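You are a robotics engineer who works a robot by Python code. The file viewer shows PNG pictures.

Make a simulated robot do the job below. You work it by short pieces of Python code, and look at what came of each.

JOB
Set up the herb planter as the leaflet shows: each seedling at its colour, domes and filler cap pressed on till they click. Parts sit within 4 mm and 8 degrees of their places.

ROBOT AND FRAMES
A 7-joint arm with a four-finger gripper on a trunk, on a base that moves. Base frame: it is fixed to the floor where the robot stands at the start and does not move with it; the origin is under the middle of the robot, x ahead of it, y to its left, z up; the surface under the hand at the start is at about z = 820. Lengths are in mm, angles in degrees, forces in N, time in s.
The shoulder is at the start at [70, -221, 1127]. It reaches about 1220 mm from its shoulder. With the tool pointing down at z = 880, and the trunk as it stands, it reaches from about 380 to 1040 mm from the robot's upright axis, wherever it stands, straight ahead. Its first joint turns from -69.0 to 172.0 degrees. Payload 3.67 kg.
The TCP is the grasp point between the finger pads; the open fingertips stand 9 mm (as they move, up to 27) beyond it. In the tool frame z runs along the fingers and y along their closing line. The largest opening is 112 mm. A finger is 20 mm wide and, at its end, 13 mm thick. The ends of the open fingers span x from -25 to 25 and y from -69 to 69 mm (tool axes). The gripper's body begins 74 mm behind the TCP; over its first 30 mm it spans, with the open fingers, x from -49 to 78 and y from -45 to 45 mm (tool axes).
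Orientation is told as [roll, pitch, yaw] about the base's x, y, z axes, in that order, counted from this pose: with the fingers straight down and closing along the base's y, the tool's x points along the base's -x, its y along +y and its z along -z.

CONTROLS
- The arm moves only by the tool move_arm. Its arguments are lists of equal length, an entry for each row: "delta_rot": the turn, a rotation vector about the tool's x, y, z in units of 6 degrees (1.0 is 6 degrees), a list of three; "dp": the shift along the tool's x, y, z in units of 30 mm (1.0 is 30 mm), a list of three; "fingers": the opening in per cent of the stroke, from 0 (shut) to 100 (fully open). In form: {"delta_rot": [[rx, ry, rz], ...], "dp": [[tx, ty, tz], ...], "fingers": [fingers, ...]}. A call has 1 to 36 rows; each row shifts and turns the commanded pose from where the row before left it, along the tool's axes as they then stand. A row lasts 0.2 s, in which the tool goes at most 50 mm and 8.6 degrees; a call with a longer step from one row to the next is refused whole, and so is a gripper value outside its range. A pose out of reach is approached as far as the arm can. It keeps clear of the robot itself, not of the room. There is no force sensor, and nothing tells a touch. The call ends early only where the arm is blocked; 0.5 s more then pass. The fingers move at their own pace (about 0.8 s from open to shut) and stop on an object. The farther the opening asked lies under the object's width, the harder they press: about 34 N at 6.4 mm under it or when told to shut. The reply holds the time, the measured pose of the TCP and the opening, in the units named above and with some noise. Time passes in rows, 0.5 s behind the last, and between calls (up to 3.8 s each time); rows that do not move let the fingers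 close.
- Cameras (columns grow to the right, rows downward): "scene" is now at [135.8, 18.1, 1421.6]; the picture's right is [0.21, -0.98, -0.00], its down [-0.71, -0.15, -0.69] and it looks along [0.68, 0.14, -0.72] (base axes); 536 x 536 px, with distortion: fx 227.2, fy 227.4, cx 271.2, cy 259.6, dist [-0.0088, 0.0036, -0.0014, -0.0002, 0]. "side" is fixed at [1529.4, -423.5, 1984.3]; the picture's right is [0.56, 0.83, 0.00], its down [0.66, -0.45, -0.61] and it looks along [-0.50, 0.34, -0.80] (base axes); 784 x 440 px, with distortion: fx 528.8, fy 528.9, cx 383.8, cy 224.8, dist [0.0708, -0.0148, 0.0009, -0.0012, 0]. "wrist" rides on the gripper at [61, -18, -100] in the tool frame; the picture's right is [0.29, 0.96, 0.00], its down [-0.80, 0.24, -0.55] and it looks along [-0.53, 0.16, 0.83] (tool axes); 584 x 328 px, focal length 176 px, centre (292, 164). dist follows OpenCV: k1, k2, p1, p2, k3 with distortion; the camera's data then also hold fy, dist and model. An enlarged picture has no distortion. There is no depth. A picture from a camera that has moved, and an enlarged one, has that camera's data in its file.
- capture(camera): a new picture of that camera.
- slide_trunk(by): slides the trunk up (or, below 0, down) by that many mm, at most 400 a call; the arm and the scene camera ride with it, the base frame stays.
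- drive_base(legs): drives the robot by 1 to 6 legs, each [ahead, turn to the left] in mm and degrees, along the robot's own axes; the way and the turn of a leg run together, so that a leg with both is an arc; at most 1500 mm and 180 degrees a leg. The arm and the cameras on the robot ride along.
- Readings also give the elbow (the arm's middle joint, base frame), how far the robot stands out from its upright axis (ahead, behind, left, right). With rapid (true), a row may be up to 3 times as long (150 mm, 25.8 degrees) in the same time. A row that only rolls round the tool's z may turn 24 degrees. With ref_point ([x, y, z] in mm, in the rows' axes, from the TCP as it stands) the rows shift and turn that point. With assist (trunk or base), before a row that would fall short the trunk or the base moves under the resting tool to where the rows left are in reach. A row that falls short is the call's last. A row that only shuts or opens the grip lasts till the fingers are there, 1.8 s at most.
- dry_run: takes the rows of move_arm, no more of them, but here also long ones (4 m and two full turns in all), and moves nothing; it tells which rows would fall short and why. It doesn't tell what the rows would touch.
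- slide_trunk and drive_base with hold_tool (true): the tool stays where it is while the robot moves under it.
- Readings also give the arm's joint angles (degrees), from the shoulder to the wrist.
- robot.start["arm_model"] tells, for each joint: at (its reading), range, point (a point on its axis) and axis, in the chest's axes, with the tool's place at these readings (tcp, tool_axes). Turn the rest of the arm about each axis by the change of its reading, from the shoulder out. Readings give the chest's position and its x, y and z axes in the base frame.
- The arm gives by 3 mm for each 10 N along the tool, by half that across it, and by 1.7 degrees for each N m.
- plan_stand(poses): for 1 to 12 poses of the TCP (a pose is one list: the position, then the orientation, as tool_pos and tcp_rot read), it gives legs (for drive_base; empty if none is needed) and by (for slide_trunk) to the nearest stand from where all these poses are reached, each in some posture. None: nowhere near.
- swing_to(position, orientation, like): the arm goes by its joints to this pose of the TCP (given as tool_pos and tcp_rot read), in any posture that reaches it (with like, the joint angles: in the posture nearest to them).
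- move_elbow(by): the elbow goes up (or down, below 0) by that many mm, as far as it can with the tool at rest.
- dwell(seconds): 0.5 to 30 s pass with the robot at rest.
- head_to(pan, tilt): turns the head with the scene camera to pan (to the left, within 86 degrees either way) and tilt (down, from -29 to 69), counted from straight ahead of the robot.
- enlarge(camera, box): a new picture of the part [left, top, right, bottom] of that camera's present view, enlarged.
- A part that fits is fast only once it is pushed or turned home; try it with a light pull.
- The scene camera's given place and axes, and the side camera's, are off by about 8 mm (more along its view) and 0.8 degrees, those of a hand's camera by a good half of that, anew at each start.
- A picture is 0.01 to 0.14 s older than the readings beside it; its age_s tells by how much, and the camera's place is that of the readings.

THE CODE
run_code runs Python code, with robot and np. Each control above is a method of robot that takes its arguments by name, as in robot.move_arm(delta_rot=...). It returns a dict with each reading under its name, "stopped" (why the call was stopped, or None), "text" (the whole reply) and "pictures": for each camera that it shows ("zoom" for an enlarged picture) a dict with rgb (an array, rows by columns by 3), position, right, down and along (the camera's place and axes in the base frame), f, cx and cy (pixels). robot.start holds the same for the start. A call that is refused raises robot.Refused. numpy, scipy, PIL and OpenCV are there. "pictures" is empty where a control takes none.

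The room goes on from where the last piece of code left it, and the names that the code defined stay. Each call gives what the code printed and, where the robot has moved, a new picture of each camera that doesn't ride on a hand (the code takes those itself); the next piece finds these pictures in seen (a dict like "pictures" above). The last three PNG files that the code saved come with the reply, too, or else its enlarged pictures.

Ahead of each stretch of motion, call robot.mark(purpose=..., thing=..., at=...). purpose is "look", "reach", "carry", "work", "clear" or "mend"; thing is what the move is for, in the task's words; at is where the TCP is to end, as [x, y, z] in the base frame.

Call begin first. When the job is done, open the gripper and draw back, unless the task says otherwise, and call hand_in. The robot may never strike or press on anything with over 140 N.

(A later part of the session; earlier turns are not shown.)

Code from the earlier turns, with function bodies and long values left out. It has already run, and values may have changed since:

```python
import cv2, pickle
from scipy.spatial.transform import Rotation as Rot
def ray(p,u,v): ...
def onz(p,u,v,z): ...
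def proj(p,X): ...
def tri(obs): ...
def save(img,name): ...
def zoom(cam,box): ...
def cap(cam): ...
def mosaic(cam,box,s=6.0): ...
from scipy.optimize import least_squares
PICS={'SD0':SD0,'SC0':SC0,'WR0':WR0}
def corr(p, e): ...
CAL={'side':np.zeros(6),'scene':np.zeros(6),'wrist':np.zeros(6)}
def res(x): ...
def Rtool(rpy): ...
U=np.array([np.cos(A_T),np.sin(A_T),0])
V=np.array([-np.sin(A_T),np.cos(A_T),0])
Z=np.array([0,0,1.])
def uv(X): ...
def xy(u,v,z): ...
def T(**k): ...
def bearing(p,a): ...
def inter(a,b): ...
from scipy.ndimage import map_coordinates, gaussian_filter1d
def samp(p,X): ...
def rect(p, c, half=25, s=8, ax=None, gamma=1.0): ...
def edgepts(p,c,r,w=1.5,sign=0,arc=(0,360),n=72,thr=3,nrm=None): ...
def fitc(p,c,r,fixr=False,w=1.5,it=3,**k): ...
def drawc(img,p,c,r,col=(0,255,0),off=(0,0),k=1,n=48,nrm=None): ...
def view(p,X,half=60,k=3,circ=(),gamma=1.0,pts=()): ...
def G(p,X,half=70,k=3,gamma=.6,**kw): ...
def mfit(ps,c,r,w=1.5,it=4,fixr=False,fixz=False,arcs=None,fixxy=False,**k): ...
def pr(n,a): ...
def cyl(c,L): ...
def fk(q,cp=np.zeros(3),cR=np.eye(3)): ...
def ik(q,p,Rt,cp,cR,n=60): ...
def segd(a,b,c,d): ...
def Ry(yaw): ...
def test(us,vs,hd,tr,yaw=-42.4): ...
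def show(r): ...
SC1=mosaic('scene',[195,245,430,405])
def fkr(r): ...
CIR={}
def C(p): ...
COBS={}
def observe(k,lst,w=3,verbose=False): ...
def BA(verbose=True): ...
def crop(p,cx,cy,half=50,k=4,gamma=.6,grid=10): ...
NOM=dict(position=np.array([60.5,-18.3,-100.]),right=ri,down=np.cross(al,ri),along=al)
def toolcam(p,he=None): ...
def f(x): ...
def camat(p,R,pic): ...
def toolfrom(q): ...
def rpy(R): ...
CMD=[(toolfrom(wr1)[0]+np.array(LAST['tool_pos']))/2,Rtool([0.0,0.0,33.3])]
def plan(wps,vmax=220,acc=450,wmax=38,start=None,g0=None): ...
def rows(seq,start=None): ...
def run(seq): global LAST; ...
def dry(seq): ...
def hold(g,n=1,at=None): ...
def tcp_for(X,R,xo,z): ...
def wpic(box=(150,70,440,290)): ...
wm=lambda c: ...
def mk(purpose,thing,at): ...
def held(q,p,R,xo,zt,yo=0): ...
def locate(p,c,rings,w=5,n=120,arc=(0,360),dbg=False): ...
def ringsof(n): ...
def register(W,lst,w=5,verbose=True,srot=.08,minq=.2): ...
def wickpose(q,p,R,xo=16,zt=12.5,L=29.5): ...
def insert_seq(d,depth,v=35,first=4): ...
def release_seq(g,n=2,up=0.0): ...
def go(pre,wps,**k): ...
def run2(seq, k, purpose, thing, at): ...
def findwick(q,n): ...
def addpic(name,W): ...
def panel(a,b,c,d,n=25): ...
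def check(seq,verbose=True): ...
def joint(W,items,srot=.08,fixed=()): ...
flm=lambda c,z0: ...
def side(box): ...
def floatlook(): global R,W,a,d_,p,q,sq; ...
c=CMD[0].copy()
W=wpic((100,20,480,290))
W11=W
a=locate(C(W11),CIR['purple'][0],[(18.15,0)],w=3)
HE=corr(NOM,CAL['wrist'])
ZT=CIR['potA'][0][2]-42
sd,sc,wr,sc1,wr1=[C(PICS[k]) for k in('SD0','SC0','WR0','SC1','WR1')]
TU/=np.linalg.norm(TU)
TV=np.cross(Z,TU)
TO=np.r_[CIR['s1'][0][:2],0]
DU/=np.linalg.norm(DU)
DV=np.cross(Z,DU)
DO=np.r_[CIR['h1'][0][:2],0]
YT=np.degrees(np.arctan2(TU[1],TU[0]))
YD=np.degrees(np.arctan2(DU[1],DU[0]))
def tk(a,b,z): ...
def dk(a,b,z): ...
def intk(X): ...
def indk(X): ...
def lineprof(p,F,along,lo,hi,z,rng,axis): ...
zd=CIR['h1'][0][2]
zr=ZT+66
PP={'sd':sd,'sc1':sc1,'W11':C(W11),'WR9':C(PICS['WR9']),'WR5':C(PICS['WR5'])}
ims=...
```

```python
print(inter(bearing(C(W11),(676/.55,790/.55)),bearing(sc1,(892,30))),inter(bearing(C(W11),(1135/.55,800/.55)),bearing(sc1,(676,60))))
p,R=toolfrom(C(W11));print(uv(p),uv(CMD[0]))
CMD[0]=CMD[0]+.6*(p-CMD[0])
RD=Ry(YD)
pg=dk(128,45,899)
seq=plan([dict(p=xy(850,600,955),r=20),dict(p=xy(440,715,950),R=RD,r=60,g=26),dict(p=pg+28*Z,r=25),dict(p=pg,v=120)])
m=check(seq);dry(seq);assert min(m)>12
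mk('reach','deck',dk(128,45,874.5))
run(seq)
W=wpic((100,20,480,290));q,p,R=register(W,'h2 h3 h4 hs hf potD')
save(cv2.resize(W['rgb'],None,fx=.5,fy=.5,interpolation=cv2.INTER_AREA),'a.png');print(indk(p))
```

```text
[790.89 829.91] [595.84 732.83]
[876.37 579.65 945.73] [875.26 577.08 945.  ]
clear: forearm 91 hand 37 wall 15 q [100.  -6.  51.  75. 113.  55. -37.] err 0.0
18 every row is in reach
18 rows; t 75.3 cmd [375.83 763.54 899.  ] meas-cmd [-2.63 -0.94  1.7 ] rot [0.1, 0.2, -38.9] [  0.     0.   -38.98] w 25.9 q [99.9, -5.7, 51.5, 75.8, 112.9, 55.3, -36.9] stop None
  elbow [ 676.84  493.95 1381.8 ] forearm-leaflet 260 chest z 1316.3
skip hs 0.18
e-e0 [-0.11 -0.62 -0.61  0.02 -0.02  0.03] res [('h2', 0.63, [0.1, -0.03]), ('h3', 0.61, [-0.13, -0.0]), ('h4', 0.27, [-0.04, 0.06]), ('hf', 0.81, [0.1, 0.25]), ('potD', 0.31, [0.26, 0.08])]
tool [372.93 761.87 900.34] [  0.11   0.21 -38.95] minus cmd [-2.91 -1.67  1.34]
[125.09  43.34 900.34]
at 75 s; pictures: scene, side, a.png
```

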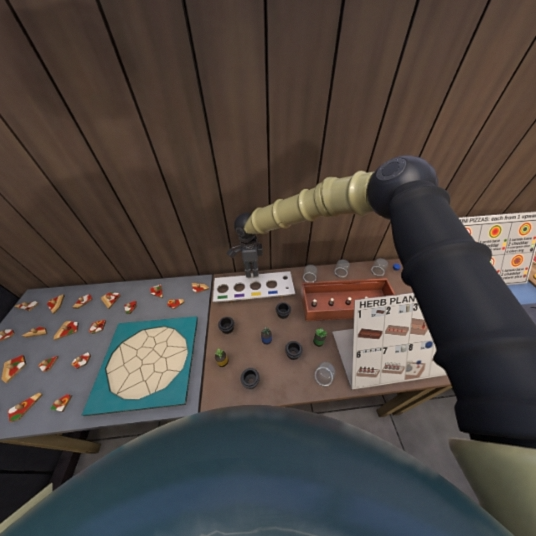

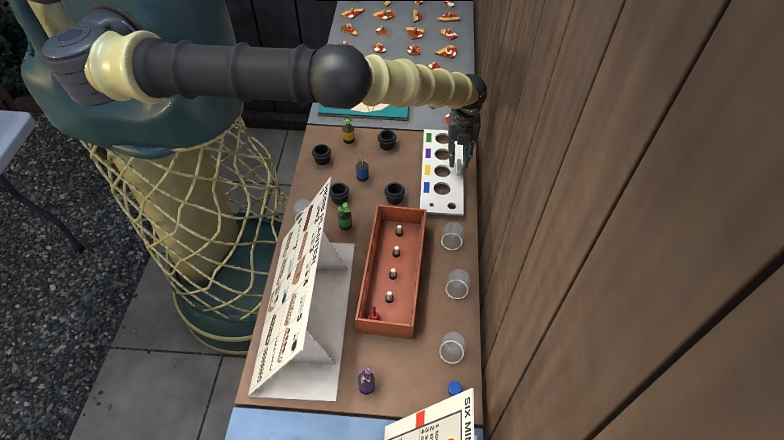

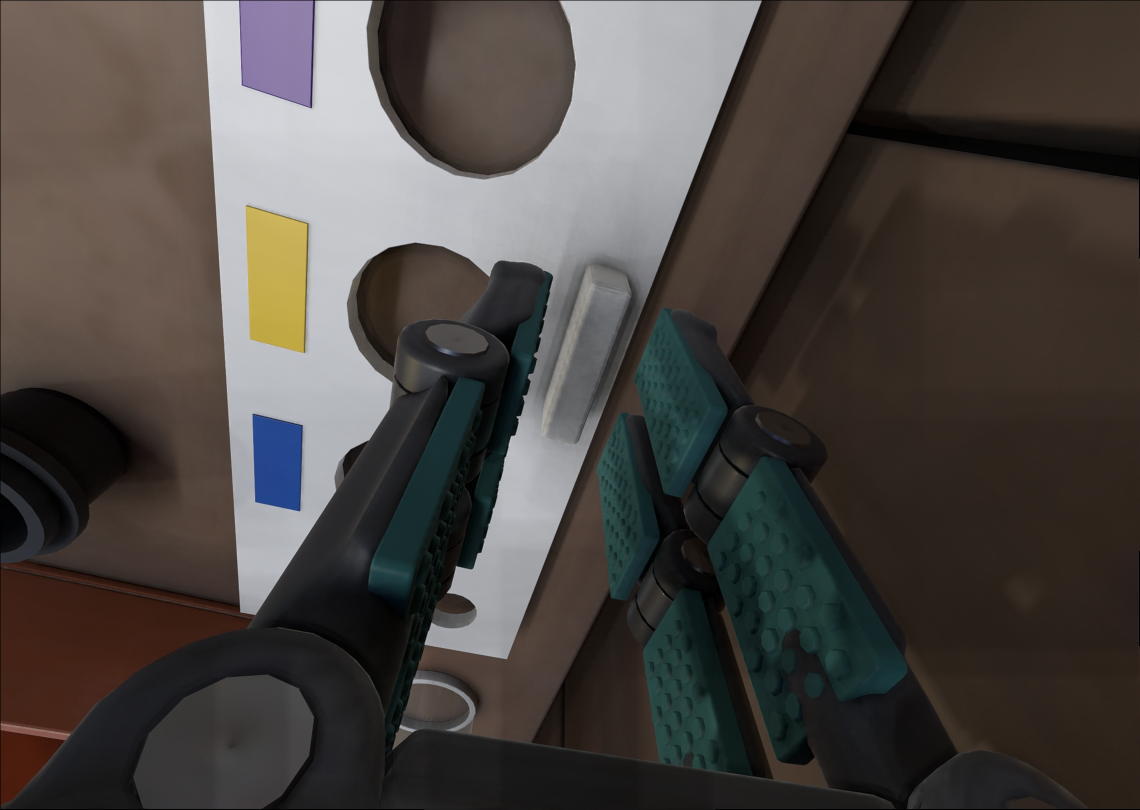

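```python
def rebase(p,k=.7): CMD[0]=CMD[0]+k*(p-CMD[0])
rebase(p)
RT=Ry(YT)
g=dk(128,45,874.3)
seq=plan([dict(p=g+12*Z,v=70,r=8),dict(p=g,v=60,g=22)]);seq+=hold(3,3,seq[-1])
run(seq)
W=wpic((100,20,480,290));q,p,R=register(W,'h2 h3 hf potD');print('grasp in deck frame',indk(p),rpy(R))
save(cv2.resize(W['rgb'],None,fx=.4,fy=.4,interpolation=cv2.INTER_AREA),'a.png')
```

```text
6 rows; t 77.2 cmd [375.83 763.54 874.3 ] meas-cmd [ 0.12  0.28 -0.1 ] rot [0.1, 0.3, -39.0] [  0.     0.   -38.98] w 12.0 q [98.3, -6.5, 49.9, 74.1, 113.0, 53.9, -37.7] stop None
  elbow [ 671.4   497.13 1366.5 ] forearm-leaflet 246 chest z 1315.5
skip potD 0
e-e0 [ 0.36  0.3  -0.36  0.   -0.    0.01] res [('h2', 0.5, [0.09, -0.01]), ('h3', 0.68, [-0.1, -0.04]), ('hf', 0.4, [0.2, 0.19])]
tool [376.3  764.58 874.1 ] [  0.11   0.29 -39.  ] minus cmd [ 0.46  1.04 -0.2 ]
grasp in deck frame [128.47  46.04 874.1 ] [  0.11   0.29 -39.  ]
at 77 s; pictures: scene, side, a.png
```

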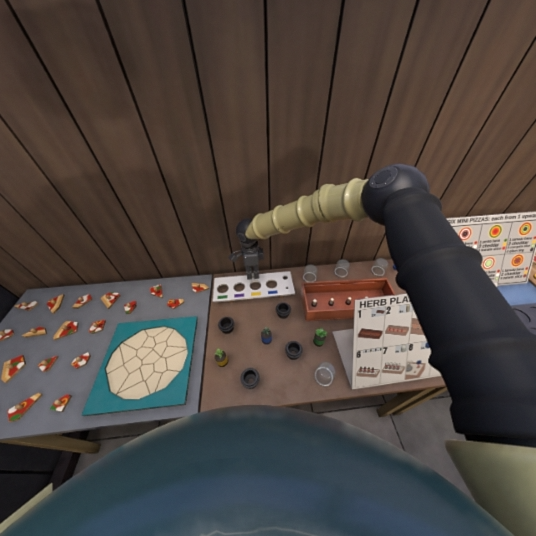

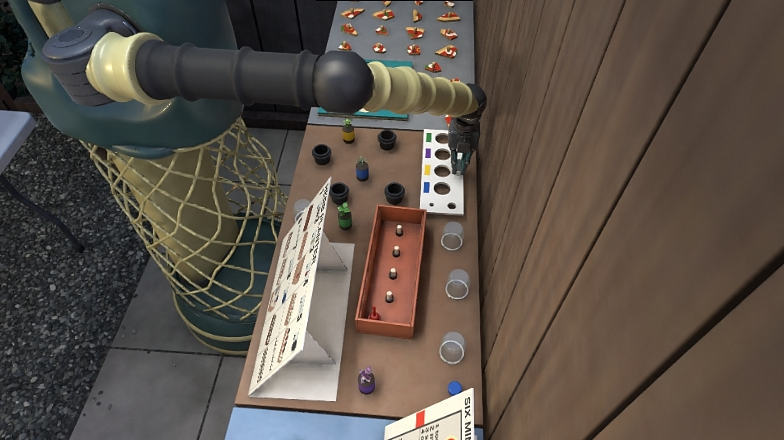

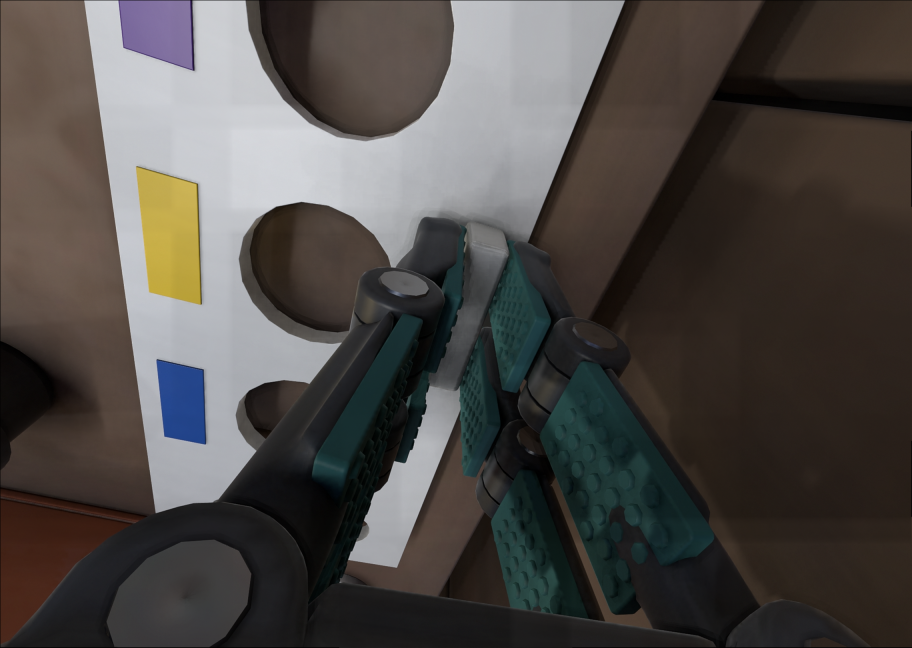

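```python
GD=(indk(p),p.copy(),R.copy())
mk('carry','deck',tk(128,45,913))
run(plan([dict(p=CMD[0]+35*Z,v=80),dict(p=CMD[0]+82*Z-14*V+6*U,v=130)]))
sq=side([410,60,500,215]);S1=mosaic('scene',[200,245,310,315]);S1['e']=SC1['e'];sq1=C(S1)
DK={'h1':(0,0,24.25),'h2':(68,0,24.25),'h3':(136,0,24.25),'h4':(204,0,24.25),'hs':(266,-28,6.37),'hf':(266,28,11.8)}
def deckpose(ps,O,Rd,names=None,w=(4,2,1,.7),verbose=True,prior=3.):
    """O: h1 centre on the top face; Rd columns: deck axes."""
    for ww in w:
        E=[]
        for j,p_ in enumerate(ps):
            for n,(a,b,r) in DK.items():
                if names and n not in names[j]: continue
                e=edgepts(p_,O+Rd@[a,b,0],r,w=ww,sign=1,thr=8,nrm=Rd[:,2],n=60 if r>20 else 30)
                if len(e):E.append((np.array(p_['position']),e,np.array([a,b]),r,j,n))
        def f(x):
            R_=Rot.from_rotvec(np.radians(x[3:])).as_matrix()@Rd;O_=O+x[:3];o=[]
            for c,e,ab,r,j,n in E:
                cl=(c-O_)@R_;el=(e-O_)@R_;Q=cl+(el-cl)*(cl[2]/(cl[2]-el[:,2]))[:,None]
                o.append(np.linalg.norm(Q[:,:2]-ab,axis=1)-r)
            return np.concatenate(o+[x/prior*.1])
        s=least_squares(f,np.zeros(6),loss='cauchy',f_scale=.25)
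        O=O+s.x[:3];Rd=Rot.from_rotvec(np.radians(s.x[3:])).as_matrix()@Rd
    if verbose: print('deck res',round(float(np.median(abs(s.fun))),3),[(j,n,len(e)) for _,e,_,_,j,n in E])
    return O,Rd
p=CMD[0];Rd0=np.stack([DU,DV,Z],1);O0=dk(0,0,zd)+p-GD[1]
def deckview(p_,O,Rd,half,k):
    cc=[O+Rd@[a,b,0] for a in(-37,293) for b in(-60,60)]
    im=view(p_,O+Rd@[128,0,0],half,k,pts=cc);q_=proj(p_,O+Rd@[128,0,0])[0]
    for a,b,r in DK.values(): drawc(im,p_,O+Rd@[a,b,0],r,off=(int(q_[0]-half),int(q_[1]-half)),k=k,n=24,nrm=Rd[:,2])
    return im
save(np.hstack([deckview(sq,O0,Rd0,320,1.25),deckview(sq1,O0,Rd0,320,1.25)]),'a.png')
```

```text
6 rows; t 78.9 cmd [381.83 749.54 956.3 ] meas-cmd [-0.73  0.53 -0.3 ] rot [0.2, 0.3, -39.0] [  0.     0.   -38.98] w 12.0 q [104.9, -3.3, 53.2, 80.8, 114.4, 56.8, -35.8] stop None
  elbow [ 699.26  481.65 1425.9 ] forearm-leaflet 291 chest z 1315.5
at 79 s; pictures: scene, side, a.png
```

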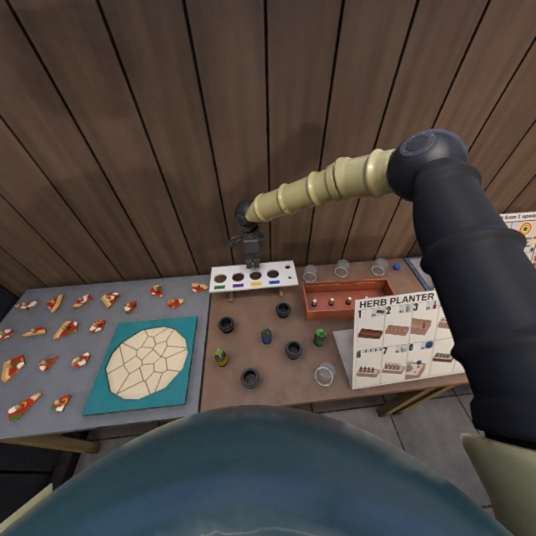

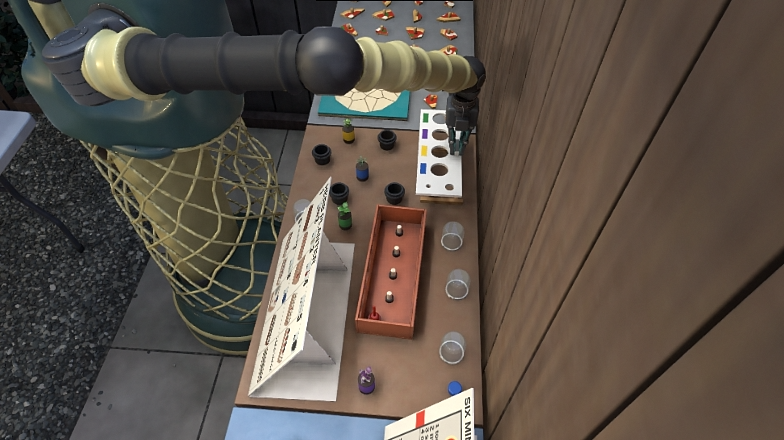

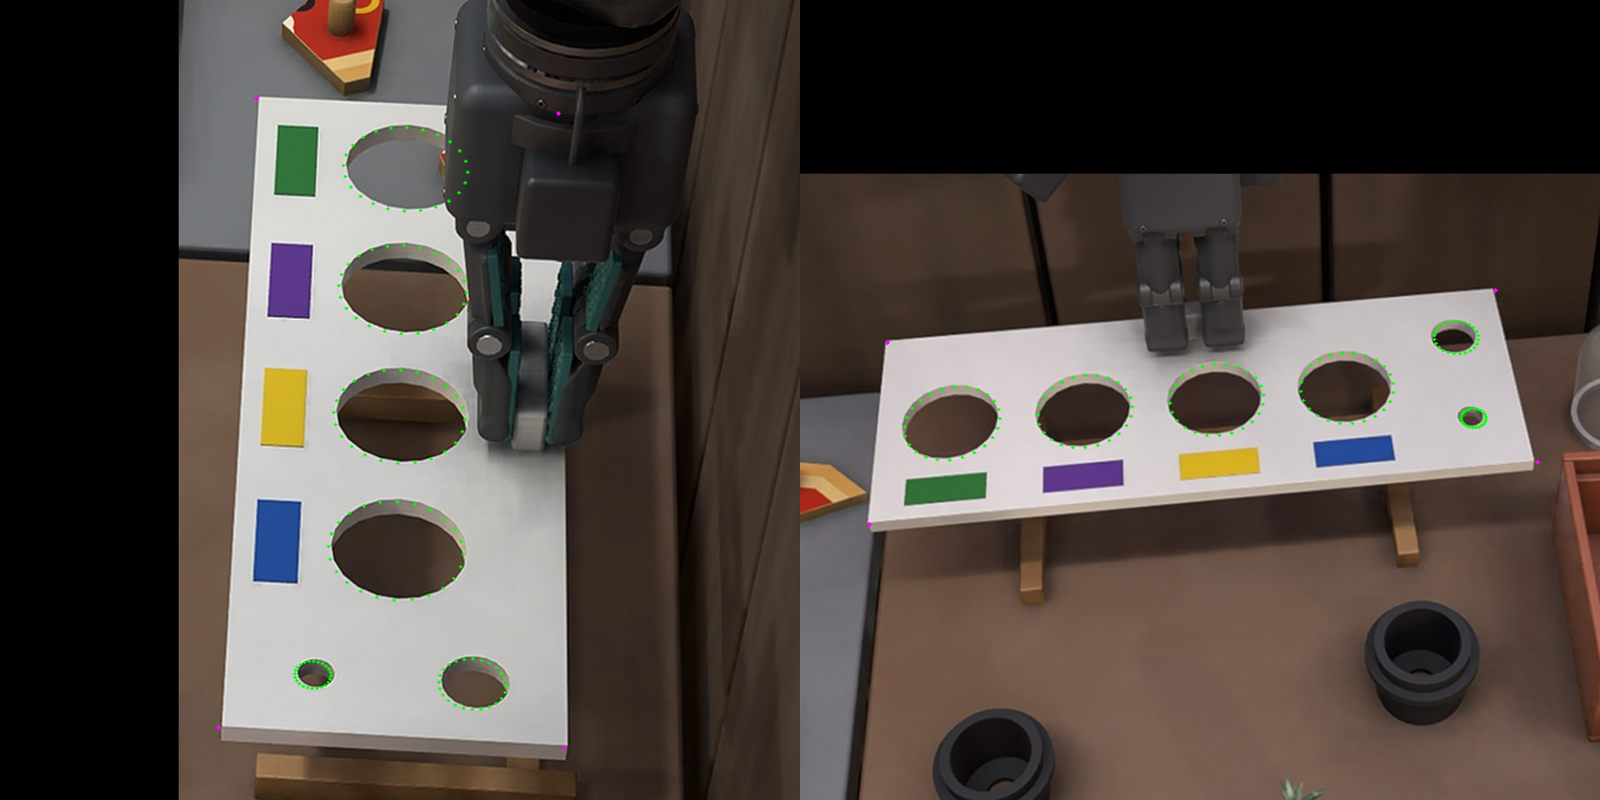

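```python
pp=tk(128.5,45.6,942.5)
seq=plan([dict(p=pp+15*Z-10*TU,R=RT,r=12),dict(p=pp,v=80)],vmax=170,acc=300);seq+=hold(3,1,seq[-1])
m=check(seq);assert min(m)>12
run(seq)
def scene(box,lst):
    S1=mosaic('scene',box);return register(S1,lst,w=3)
def decklook(O0,Rd0):
    global sq,sq1,W,q,p,R
    sq=side([335,165,465,345]);sq1=scene([230,250,410,395],'potA potB potC potD blue d1 d2 d3 d4')
    O,Rd=deckpose([sq,sq1],O0,Rd0)
    Rr=np.stack([TU,TV,Z],1).T@Rd
    print('centre',intk(O+Rd@[128,0,0]),'rot',np.degrees(Rot.from_matrix(Rr).as_rotvec()))
    print('corners',[intk(O+Rd@[a,b,-6]).round(1).tolist() for a in(-37,293) for b in(-60,60)])
    save(np.hstack([deckview(sq,O,Rd,450,.9),deckview(sq1,O,Rd,300,1.35)]),'a.png')
    return O,Rd
Rt0=np.stack([TU,TV,Z],1)
O,Rd=decklook(tk(0,0,pp[2]-34.1),Rt0)
```

```text
clear: forearm 141 hand 144 wall 31 q [112.  29.  40. 101. 106.  50. -47.] err 0.0
16 rows; t 82.3 cmd [739.9  646.63 942.5 ] meas-cmd [ 1.61 -0.19  2.  ] rot [-0.2, 0.1, -42.0] [  0.     0.   -42.21] w 12.0 q [112.2, 28.8, 40.3, 100.6, 106.7, 50.3, -47.8] stop None
  elbow [ 954.35  335.48 1466.1 ] forearm-leaflet 194 chest z 1315.7
skip potB 0.06
e-e0 [ 0.64  0.21  0.05 -0.    0.01  0.01] res [('potA', 0.93, [-0.06, 0.02]), ('potC', 0.93, [-0.01, -0.01]), ('potD', 0.81, [0.06, -0.05]), ('blue', 0.8, [-0.09, -0.06]), ('d1', 0.49, [-0.07, -0.21]), ('d2', 0.38, [0.38, -0.07]), ('d3', 0.64, [0.02, 0.13]), ('d4', 0.97, [0.05, 0.08])]
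deck res 0.1 [(0, 'h1', 26), (0, 'h2', 38), (0, 'h3', 55), (0, 'h4', 59), (0, 'hs', 30), (0, 'hf', 30), (1, 'h1', 60), (1, 'h2', 60), (1, 'h3', 59), (1, 'h4', 60), (1, 'hs', 26), (1, 'hf', 30)]
centre [130.5    0.59 910.12] rot [-0.28 -0.1   0.3 ]
corners [[-34.2, -60.3, 904.1], [-34.8, 59.7, 903.6], [295.8, -58.6, 904.7], [295.2, 61.4, 904.1]]
at 82 s; pictures: scene, side, a.png
```

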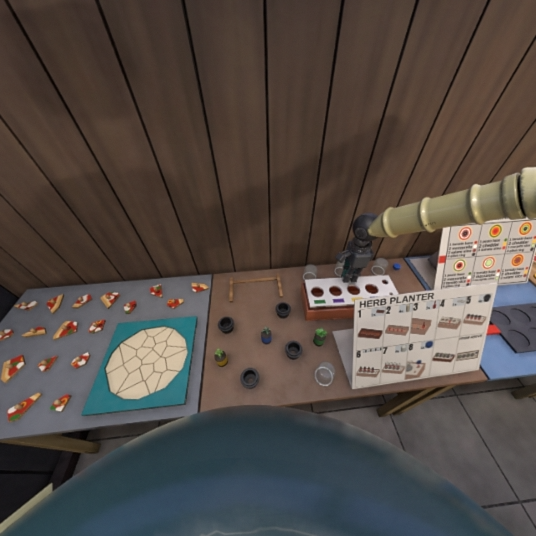

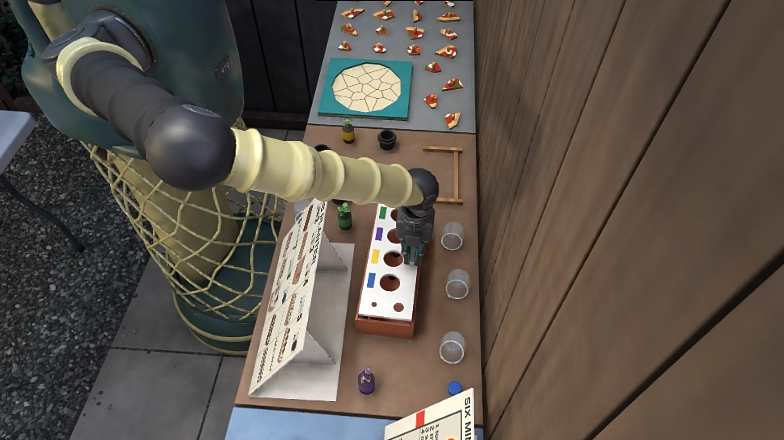

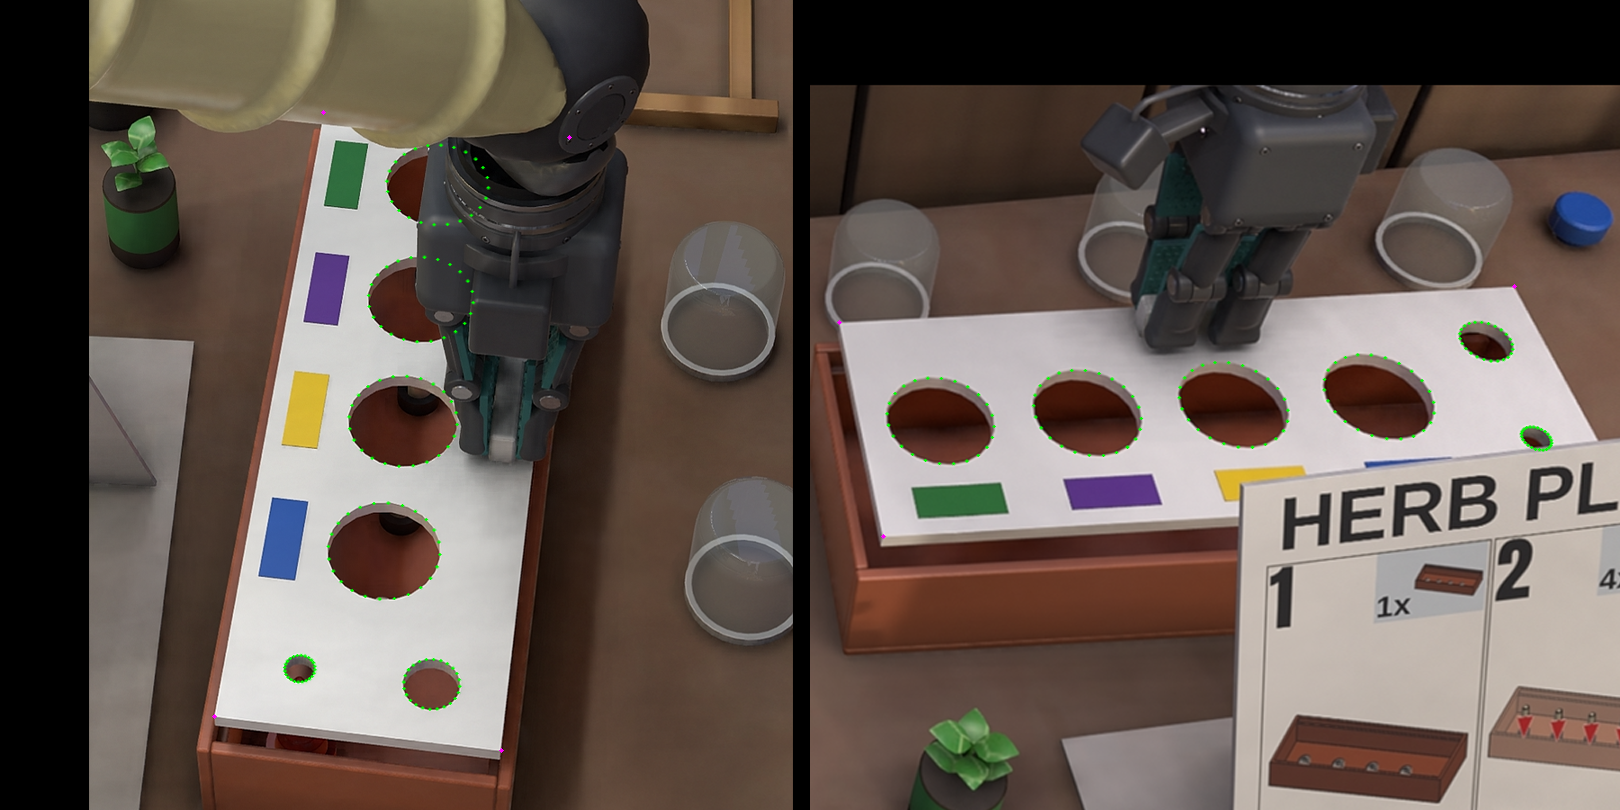

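```python
def rotz(R,deg): return Rot.from_euler('z',deg,degrees=True).as_matrix()@R
d=-1.9*TU-.5*TV
t=CMD[0]+d
seq=plan([dict(p=t-4*Z,R=rotz(CMD[1],-.22),r=2,v=25),dict(p=t-15*Z,v=35)]);seq+=hold(3,1,seq[-1])
run(seq)
O,Rd=decklook(O+d-15.5*Z,Rd)
```

```text
4 rows; t 83.3 cmd [737.97 646.23 927.5 ] meas-cmd [0.05 0.21 0.9 ] rot [-0.2, 0.3, -42.3] [  0.     0.   -42.43] w 12.0 q [110.8, 28.3, 40.1, 100.0, 106.0, 49.2, -46.9] stop None
  elbow [ 950.81  341.88 1455.3 ] forearm-leaflet 184 chest z 1315.7
skip potB 0.04
e-e0 [ 0.52  0.2   0.17 -0.01 -0.    0.01] res [('potA', 0.91, [-0.06, 0.02]), ('potC', 0.92, [-0.02, -0.03]), ('potD', 0.82, [0.07, -0.02]), ('blue', 0.76, [-0.07, -0.05]), ('d1', 0.63, [-0.1, -0.14]), ('d2', 0.37, [0.36, -0.01]), ('d3', 0.62, [0.04, 0.09]), ('d4', 0.96, [0.04, 0.07])]
deck res 0.1 [(0, 'h1', 23), (0, 'h2', 40), (0, 'h3', 55), (0, 'h4', 60), (0, 'hs', 30), (0, 'hf', 30), (1, 'h1', 60), (1, 'h2', 59), (1, 'h3', 60), (1, 'h4', 60), (1, 'hs', 7), (1, 'hf', 30)]
centre [126.82   0.88 893.91] rot [-0.04  0.24 -0.13]
corners [[-38.3, -58.7, 888.6], [-38.1, 61.3, 888.6], [291.7, -59.5, 887.3], [291.9, 60.5, 887.2]]
at 83 s; pictures: scene, side, a.png
```

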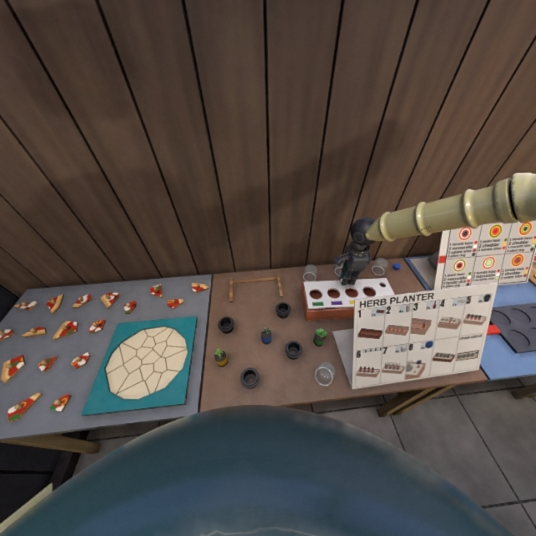

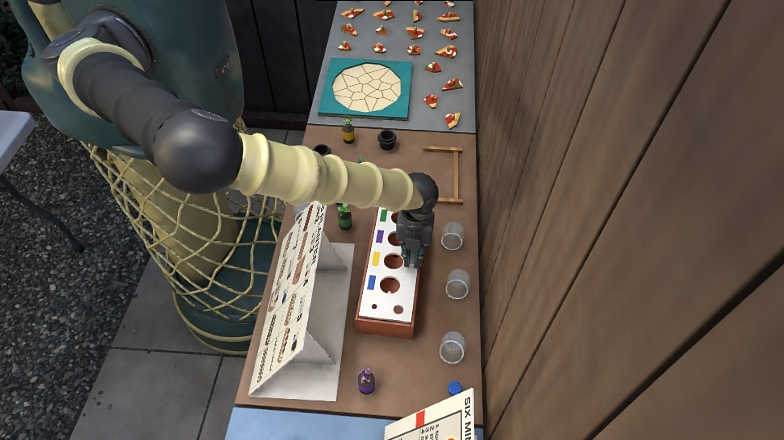

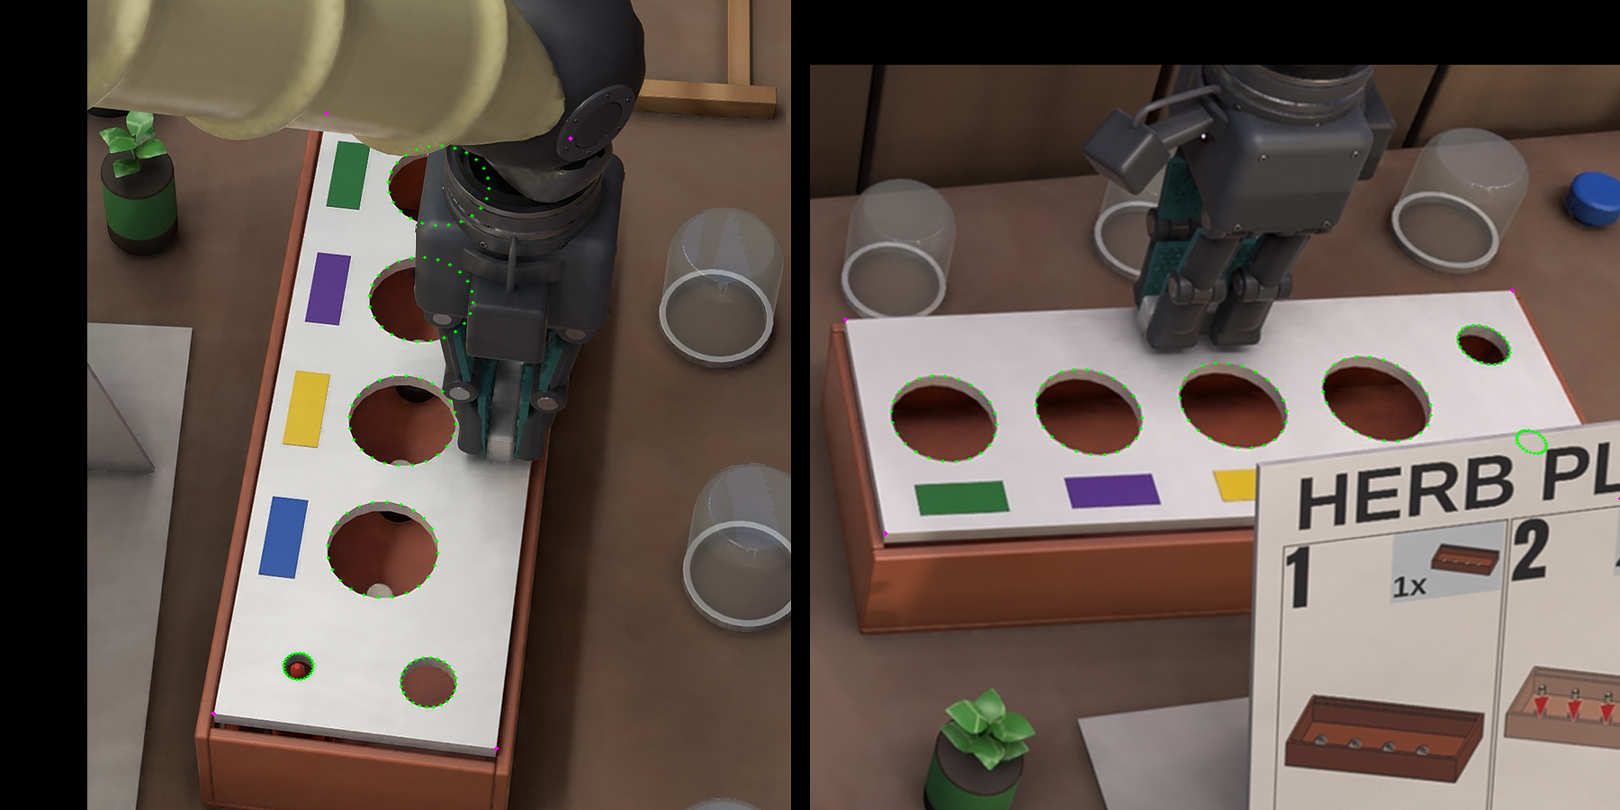

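```python
d=.9*TU-.8*TV
t=CMD[0]+d;Rn_=rotz(CMD[1],.08)
seq=[(t-.5*Z,Rn_,3),(t-2.5*Z,Rn_,3),(t-5*Z,Rn_,3),(t-7*Z,Rn_,3)]
run(seq)
O,Rd=decklook(O+d-6*Z,Rd)
```

```text
4 rows; t 84.4 cmd [738.83 645.39 920.5 ] meas-cmd [0.67 0.19 1.9 ] rot [0.0, -0.1, -42.3] [  0.     0.   -42.35] w 12.0 q [110.5, 28.0, 39.6, 100.0, 105.2, 48.8, -46.3] stop None
  elbow [ 950.08  345.93 1451.4 ] forearm-leaflet 179 chest z 1315.7
skip potB 0
e-e0 [0.23 0.16 0.12 0.   0.01 0.01] res [('potA', 0.93, [-0.05, 0.0]), ('potC', 0.92, [0.0, -0.03]), ('potD', 0.81, [0.09, -0.01]), ('blue', 0.78, [-0.07, -0.02]), ('d1', 0.68, [-0.08, -0.04]), ('d2', 0.3, [0.16, -0.12]), ('d3', 0.6, [-0.0, 0.07]), ('d4', 0.97, [0.04, 0.05])]
deck res 0.101 [(0, 'h1', 24), (0, 'h2', 38), (0, 'h3', 57), (0, 'h4', 60), (0, 'hs', 30), (0, 'hf', 30), (1, 'h1', 60), (1, 'h2', 60), (1, 'h3', 58), (1, 'h4', 56), (1, 'hs', 5), (1, 'hf', 30)]
centre [128.14  -0.06 887.14] rot [ 0.07 -0.09 -0.05]
corners [[-36.9, -59.9, 880.8], [-36.8, 60.1, 881.0], [293.1, -60.2, 881.3], [293.2, 59.8, 881.5]]
at 84 s; pictures: scene, side, a.png
```

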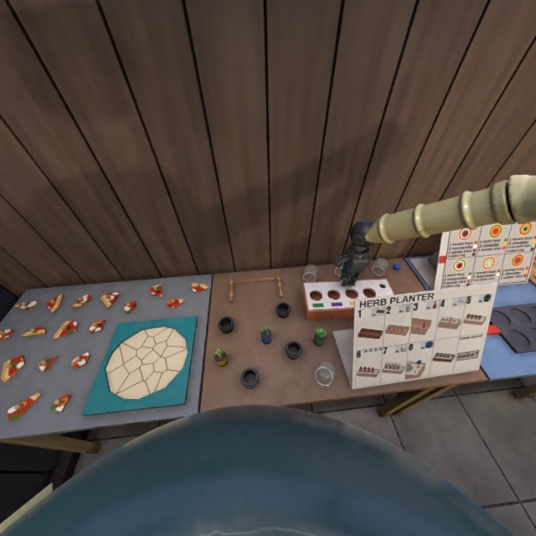

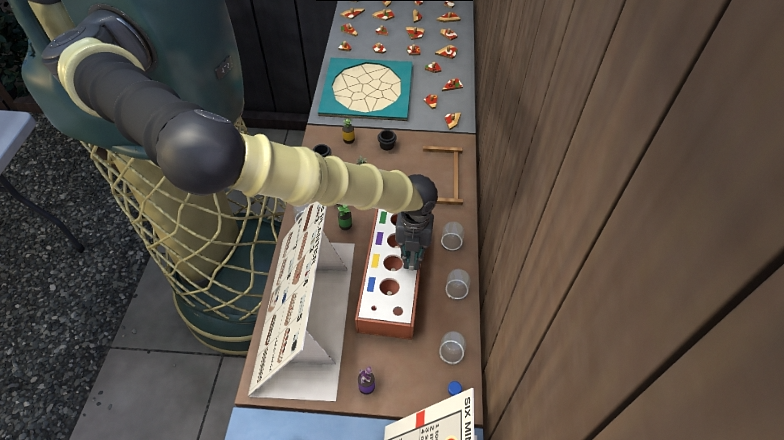

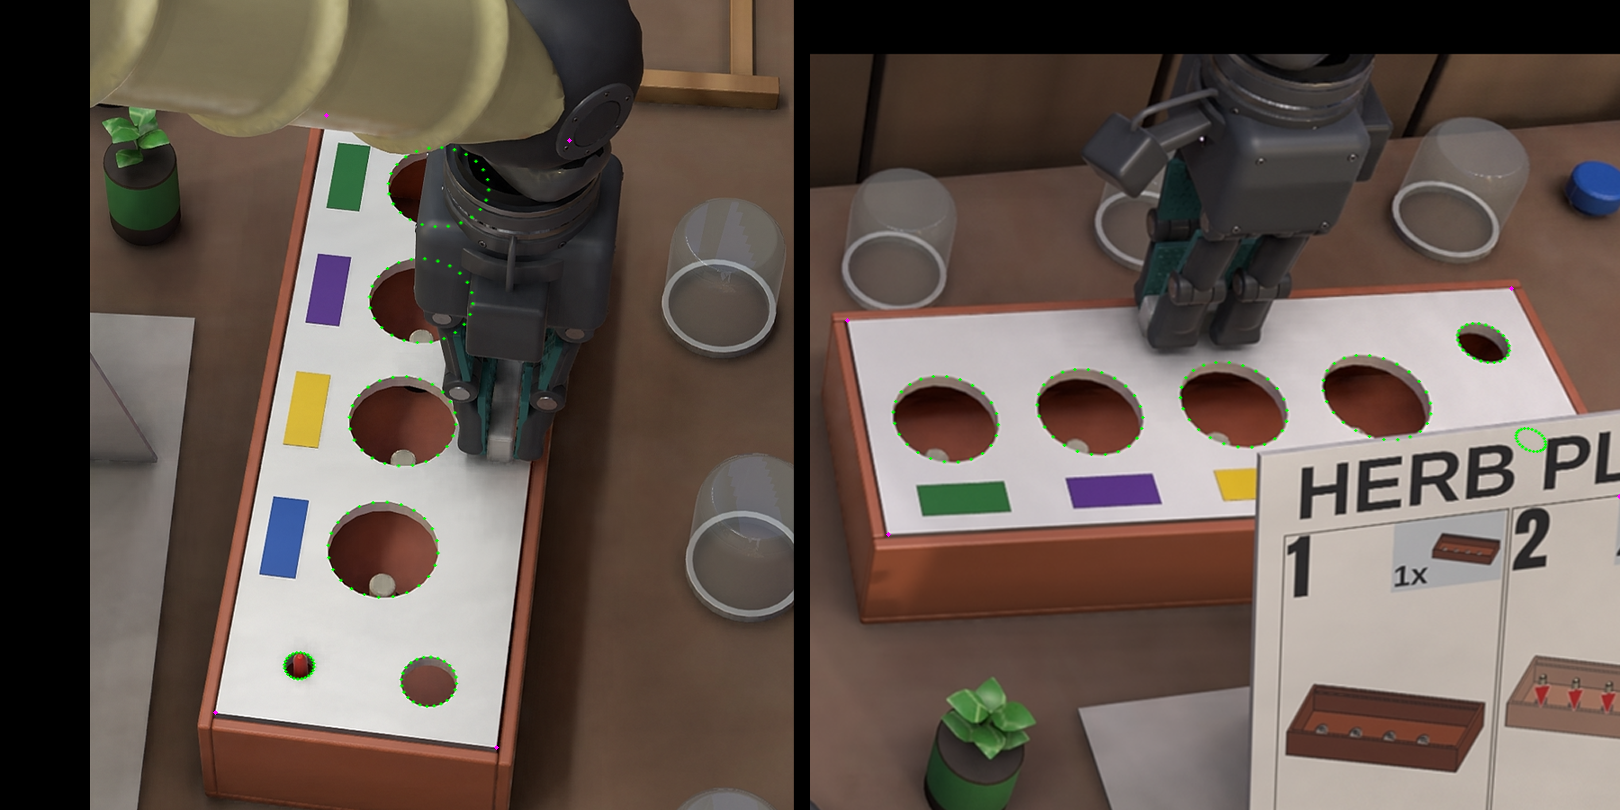

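```python
run(plan([dict(p=CMD[0]-9.3*Z,v=22)]))
O,Rd=decklook(O-8*Z,Rd)
```

```text
3 rows; t 85.1 cmd [738.83 645.39 911.2 ] meas-cmd [0.7  2.54 4.9 ] rot [-0.2, 0.0, -42.3] [  0.     0.   -42.35] w 12.0 q [109.9, 27.8, 39.8, 99.4, 105.3, 48.7, -46.7] stop None
  elbow [ 949.71  345.76 1448.6 ] forearm-leaflet 178 chest z 1315.4
skip potB 0
e-e0 [ 0.52  0.08  0.6  -0.01 -0.    0.01] res [('potA', 0.93, [-0.06, 0.0]), ('potC', 0.9, [-0.01, -0.04]), ('potD', 0.8, [0.09, -0.01]), ('blue', 0.75, [-0.07, -0.07]), ('d1', 0.7, [-0.02, -0.02]), ('d2', 0.28, [0.13, -0.07]), ('d3', 0.61, [0.08, 0.11]), ('d4', 0.98, [0.03, 0.06])]
deck res 0.1 [(0, 'h1', 25), (0, 'h2', 39), (0, 'h3', 57), (0, 'h4', 60), (0, 'hs', 27), (0, 'hf', 30), (1, 'h1', 60), (1, 'h2', 60), (1, 'h3', 58), (1, 'h4', 49), (1, 'hs', 1), (1, 'hf', 30)]
centre [128.02   0.72 882.32] rot [-0.03  0.02 -0.03]
corners [[-37.0, -59.2, 876.4], [-36.9, 60.8, 876.4], [293.0, -59.4, 876.3], [293.0, 60.6, 876.2]]
at 85 s; pictures: scene, side, a.png
```

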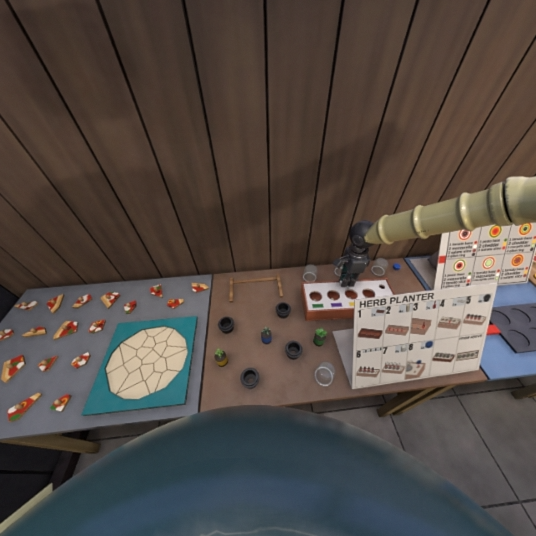

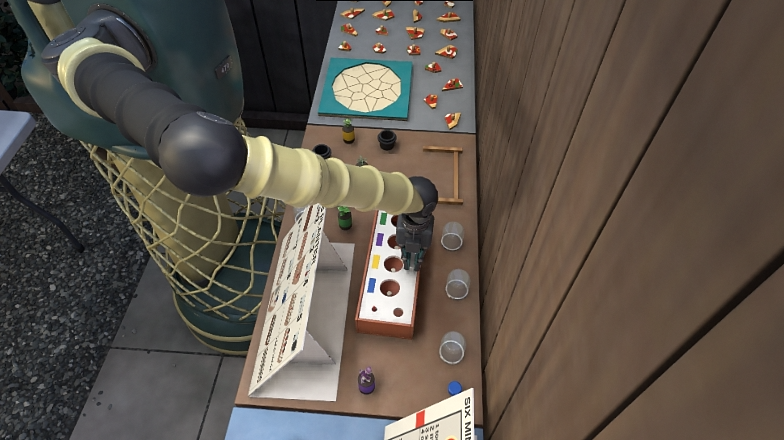

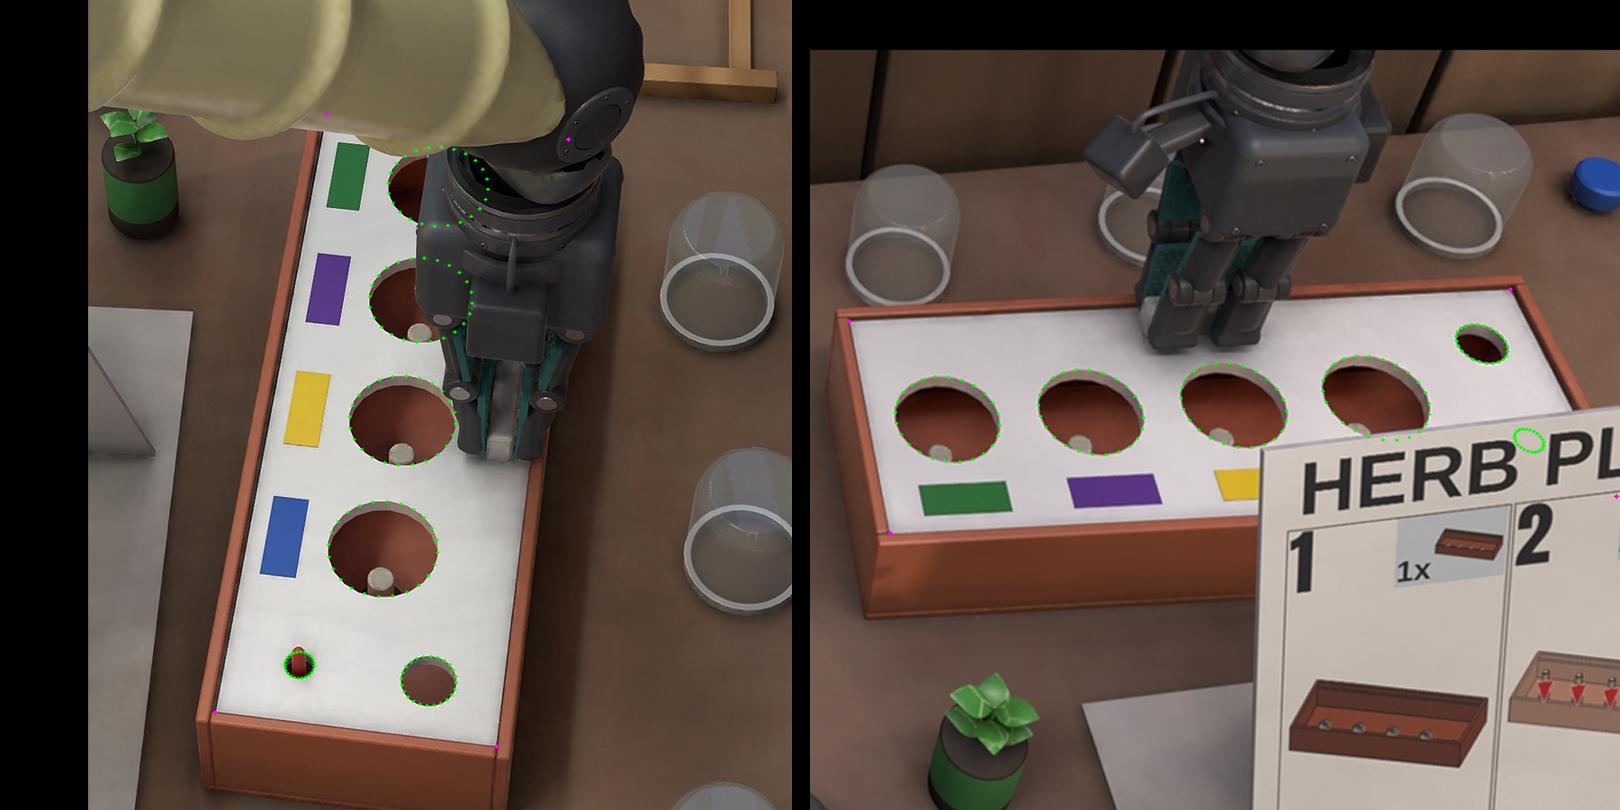

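```python
def tip(g): return 27-55.9*(1-np.sqrt(1-((g/2-14.9)/55.9)**2))
c=CMD[0].copy()
mk('clear','deck',np.r_[c[:2],948])
run(go(release_seq(24,1,3.),[dict(p=np.r_[c[:2],948],v=120)]))
RF=Ry(YT+90)
pg=np.r_[CIR['potD'][0][:2],899]
seq=plan([dict(p=xy(700,635,958),r=20),dict(p=pg+52*Z+12*U,R=RF,r=28,g=58),dict(p=pg,v=120)],wmax=42)
m=check(seq);assert min(m)>20
mk('reach','first pot',np.r_[pg[:2],880.5])
run(seq)
W=wpic((100,20,480,290));q,p,R=register(W,'potD d1');
sq=side([335,190,465,345]);sq1=scene([230,250,410,395],'potA potC blue d1 d2 d3 d4')
O,Rd=deckpose([sq,sq1],O,Rd);print(intk(O),np.degrees(Rot.from_matrix(Rt0.T@Rd).as_rotvec()))
save(cv2.resize(W['rgb'],None,fx=.4,fy=.4,interpolation=cv2.INTER_AREA),'a.png')
```

```text
4 rows; t 86.3 cmd [738.83 645.39 948.  ] meas-cmd [ 0.13  1.17 -0.8 ] rot [-0.2, 0.0, -42.3] [  0.     0.   -42.35] w 24.0 q [112.6, 28.5, 40.1, 100.7, 107.0, 50.2, -47.4] stop None
  elbow [ 952.51  335.52 1469.1 ] forearm-leaflet 197 chest z 1315.2
clear: forearm 122 hand 108 wall 136 q [ 105.   11.   49.  108.   94.   50. -104.] err 0.0
17 rows; t 90.2 cmd [482.49 585.25 899.  ] meas-cmd [-0.16  0.53  1.9 ] rot [0.0, -0.1, 47.5] [ 0.    0.   47.79] w 57.5 q [104.9, 11.8, 49.8, 108.7, 93.7, 50.6, -104.0] stop None
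  elbow [ 825.24  436.51 1423.6 ] forearm-leaflet 169 chest z 1315.2
skip d1 0.14
e-e0 [-0.79 -0.16 -0.01  0.   -0.01 -0.  ] res [('potD', 0.9, [-0.03, -0.0])]
tool [483.76 585.44 900.87] [ 0.02 -0.17 47.54] minus cmd [1.27 0.19 1.87]
e-e0 [0.32 0.18 0.06 0.   0.01 0.01] res [('potA', 0.92, [-0.04, 0.01]), ('potC', 0.91, [-0.0, -0.03]), ('blue', 0.78, [-0.05, -0.06]), ('d1', 0.72, [-0.05, -0.03]), ('d2', 0.66, [0.14, -0.11]), ('d3', 0.6, [-0.0, 0.07]), ('d4', 0.97, [0.05, 0.07])]
deck res 0.097 [(0, 'h1', 60), (0, 'h2', 60), (0, 'h3', 59), (0, 'h4', 60), (0, 'hs', 27), (0, 'hf', 30), (1, 'h1', 60), (1, 'h2', 59), (1, 'h3', 59), (1, 'h4', 53), (1, 'hf', 30)]
[  0.     0.87 882.32] [-0.04  0.01 -0.05]
at 90 s; pictures: scene, side, a.png
```

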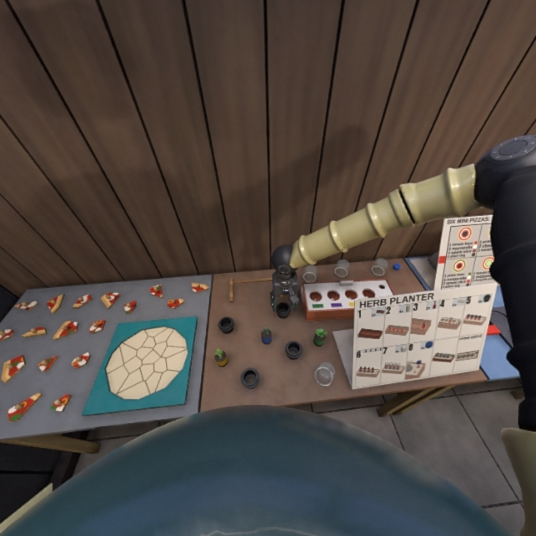

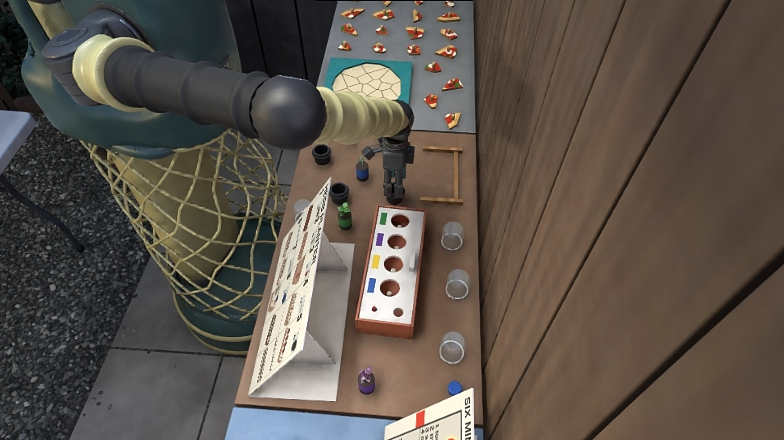

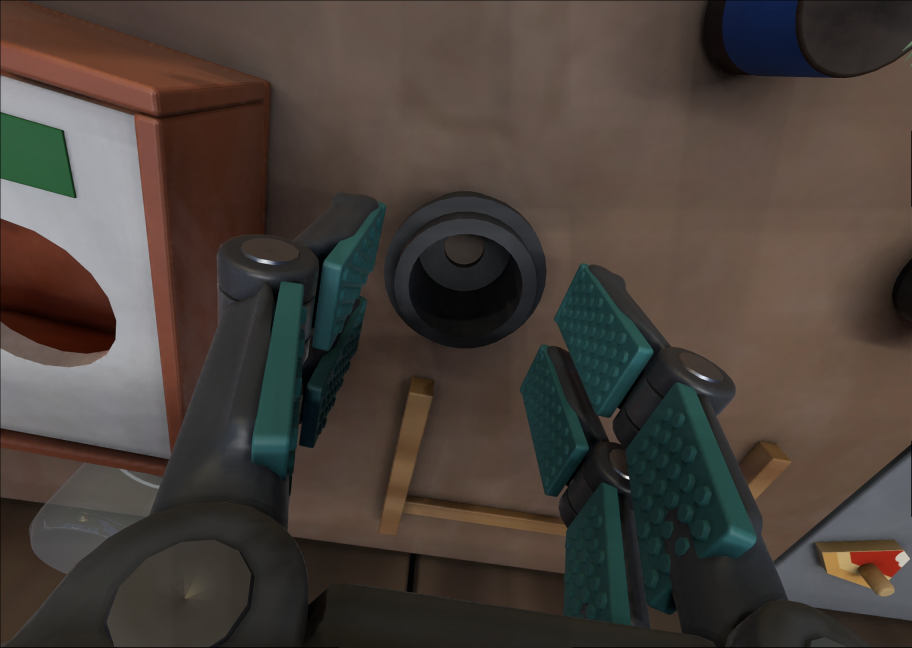

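```python
tc=toolcam(W,HE)
for c,y in (((385,207),-28.75),((585,266),28.75),((556,317),28.75),((544,346),28.75),((521,390),28.75)):
    d=ray(tc,c[0]/.4,c[1]/.4);print(tc['position']+d*(y-tc['position'][1])/d[1])
print('tip model',tip(57.5))
OLD={n:CIR[n][0].copy() for n in DK}
for n,(a_,b_,r_) in DK.items(): CIR[n][0]=O+Rd@[a_,b_,0]
ZD=882.32
c=CIR['potD'][0]
pm=[(np.r_[c[:2],ZT+h],r) for h,r in ((42,19.3),(42,24.2),(34,24.2),(34,28.9),(30,28.9),(0,23.3),(4,19.3),(4,8))]
save(view(q,c-15*Z,230,2,circ=pm,gamma=.55),'a.png')
```

```text
[ 25.62 -28.75  20.26]
[25.76 28.75 20.91]
[ 6.91 28.75 23.52]
[-3.27 28.75 21.85]
[-23.11  28.75  22.85]
tip model 25.257063251250983
at 90 s; pictures: a.png
```

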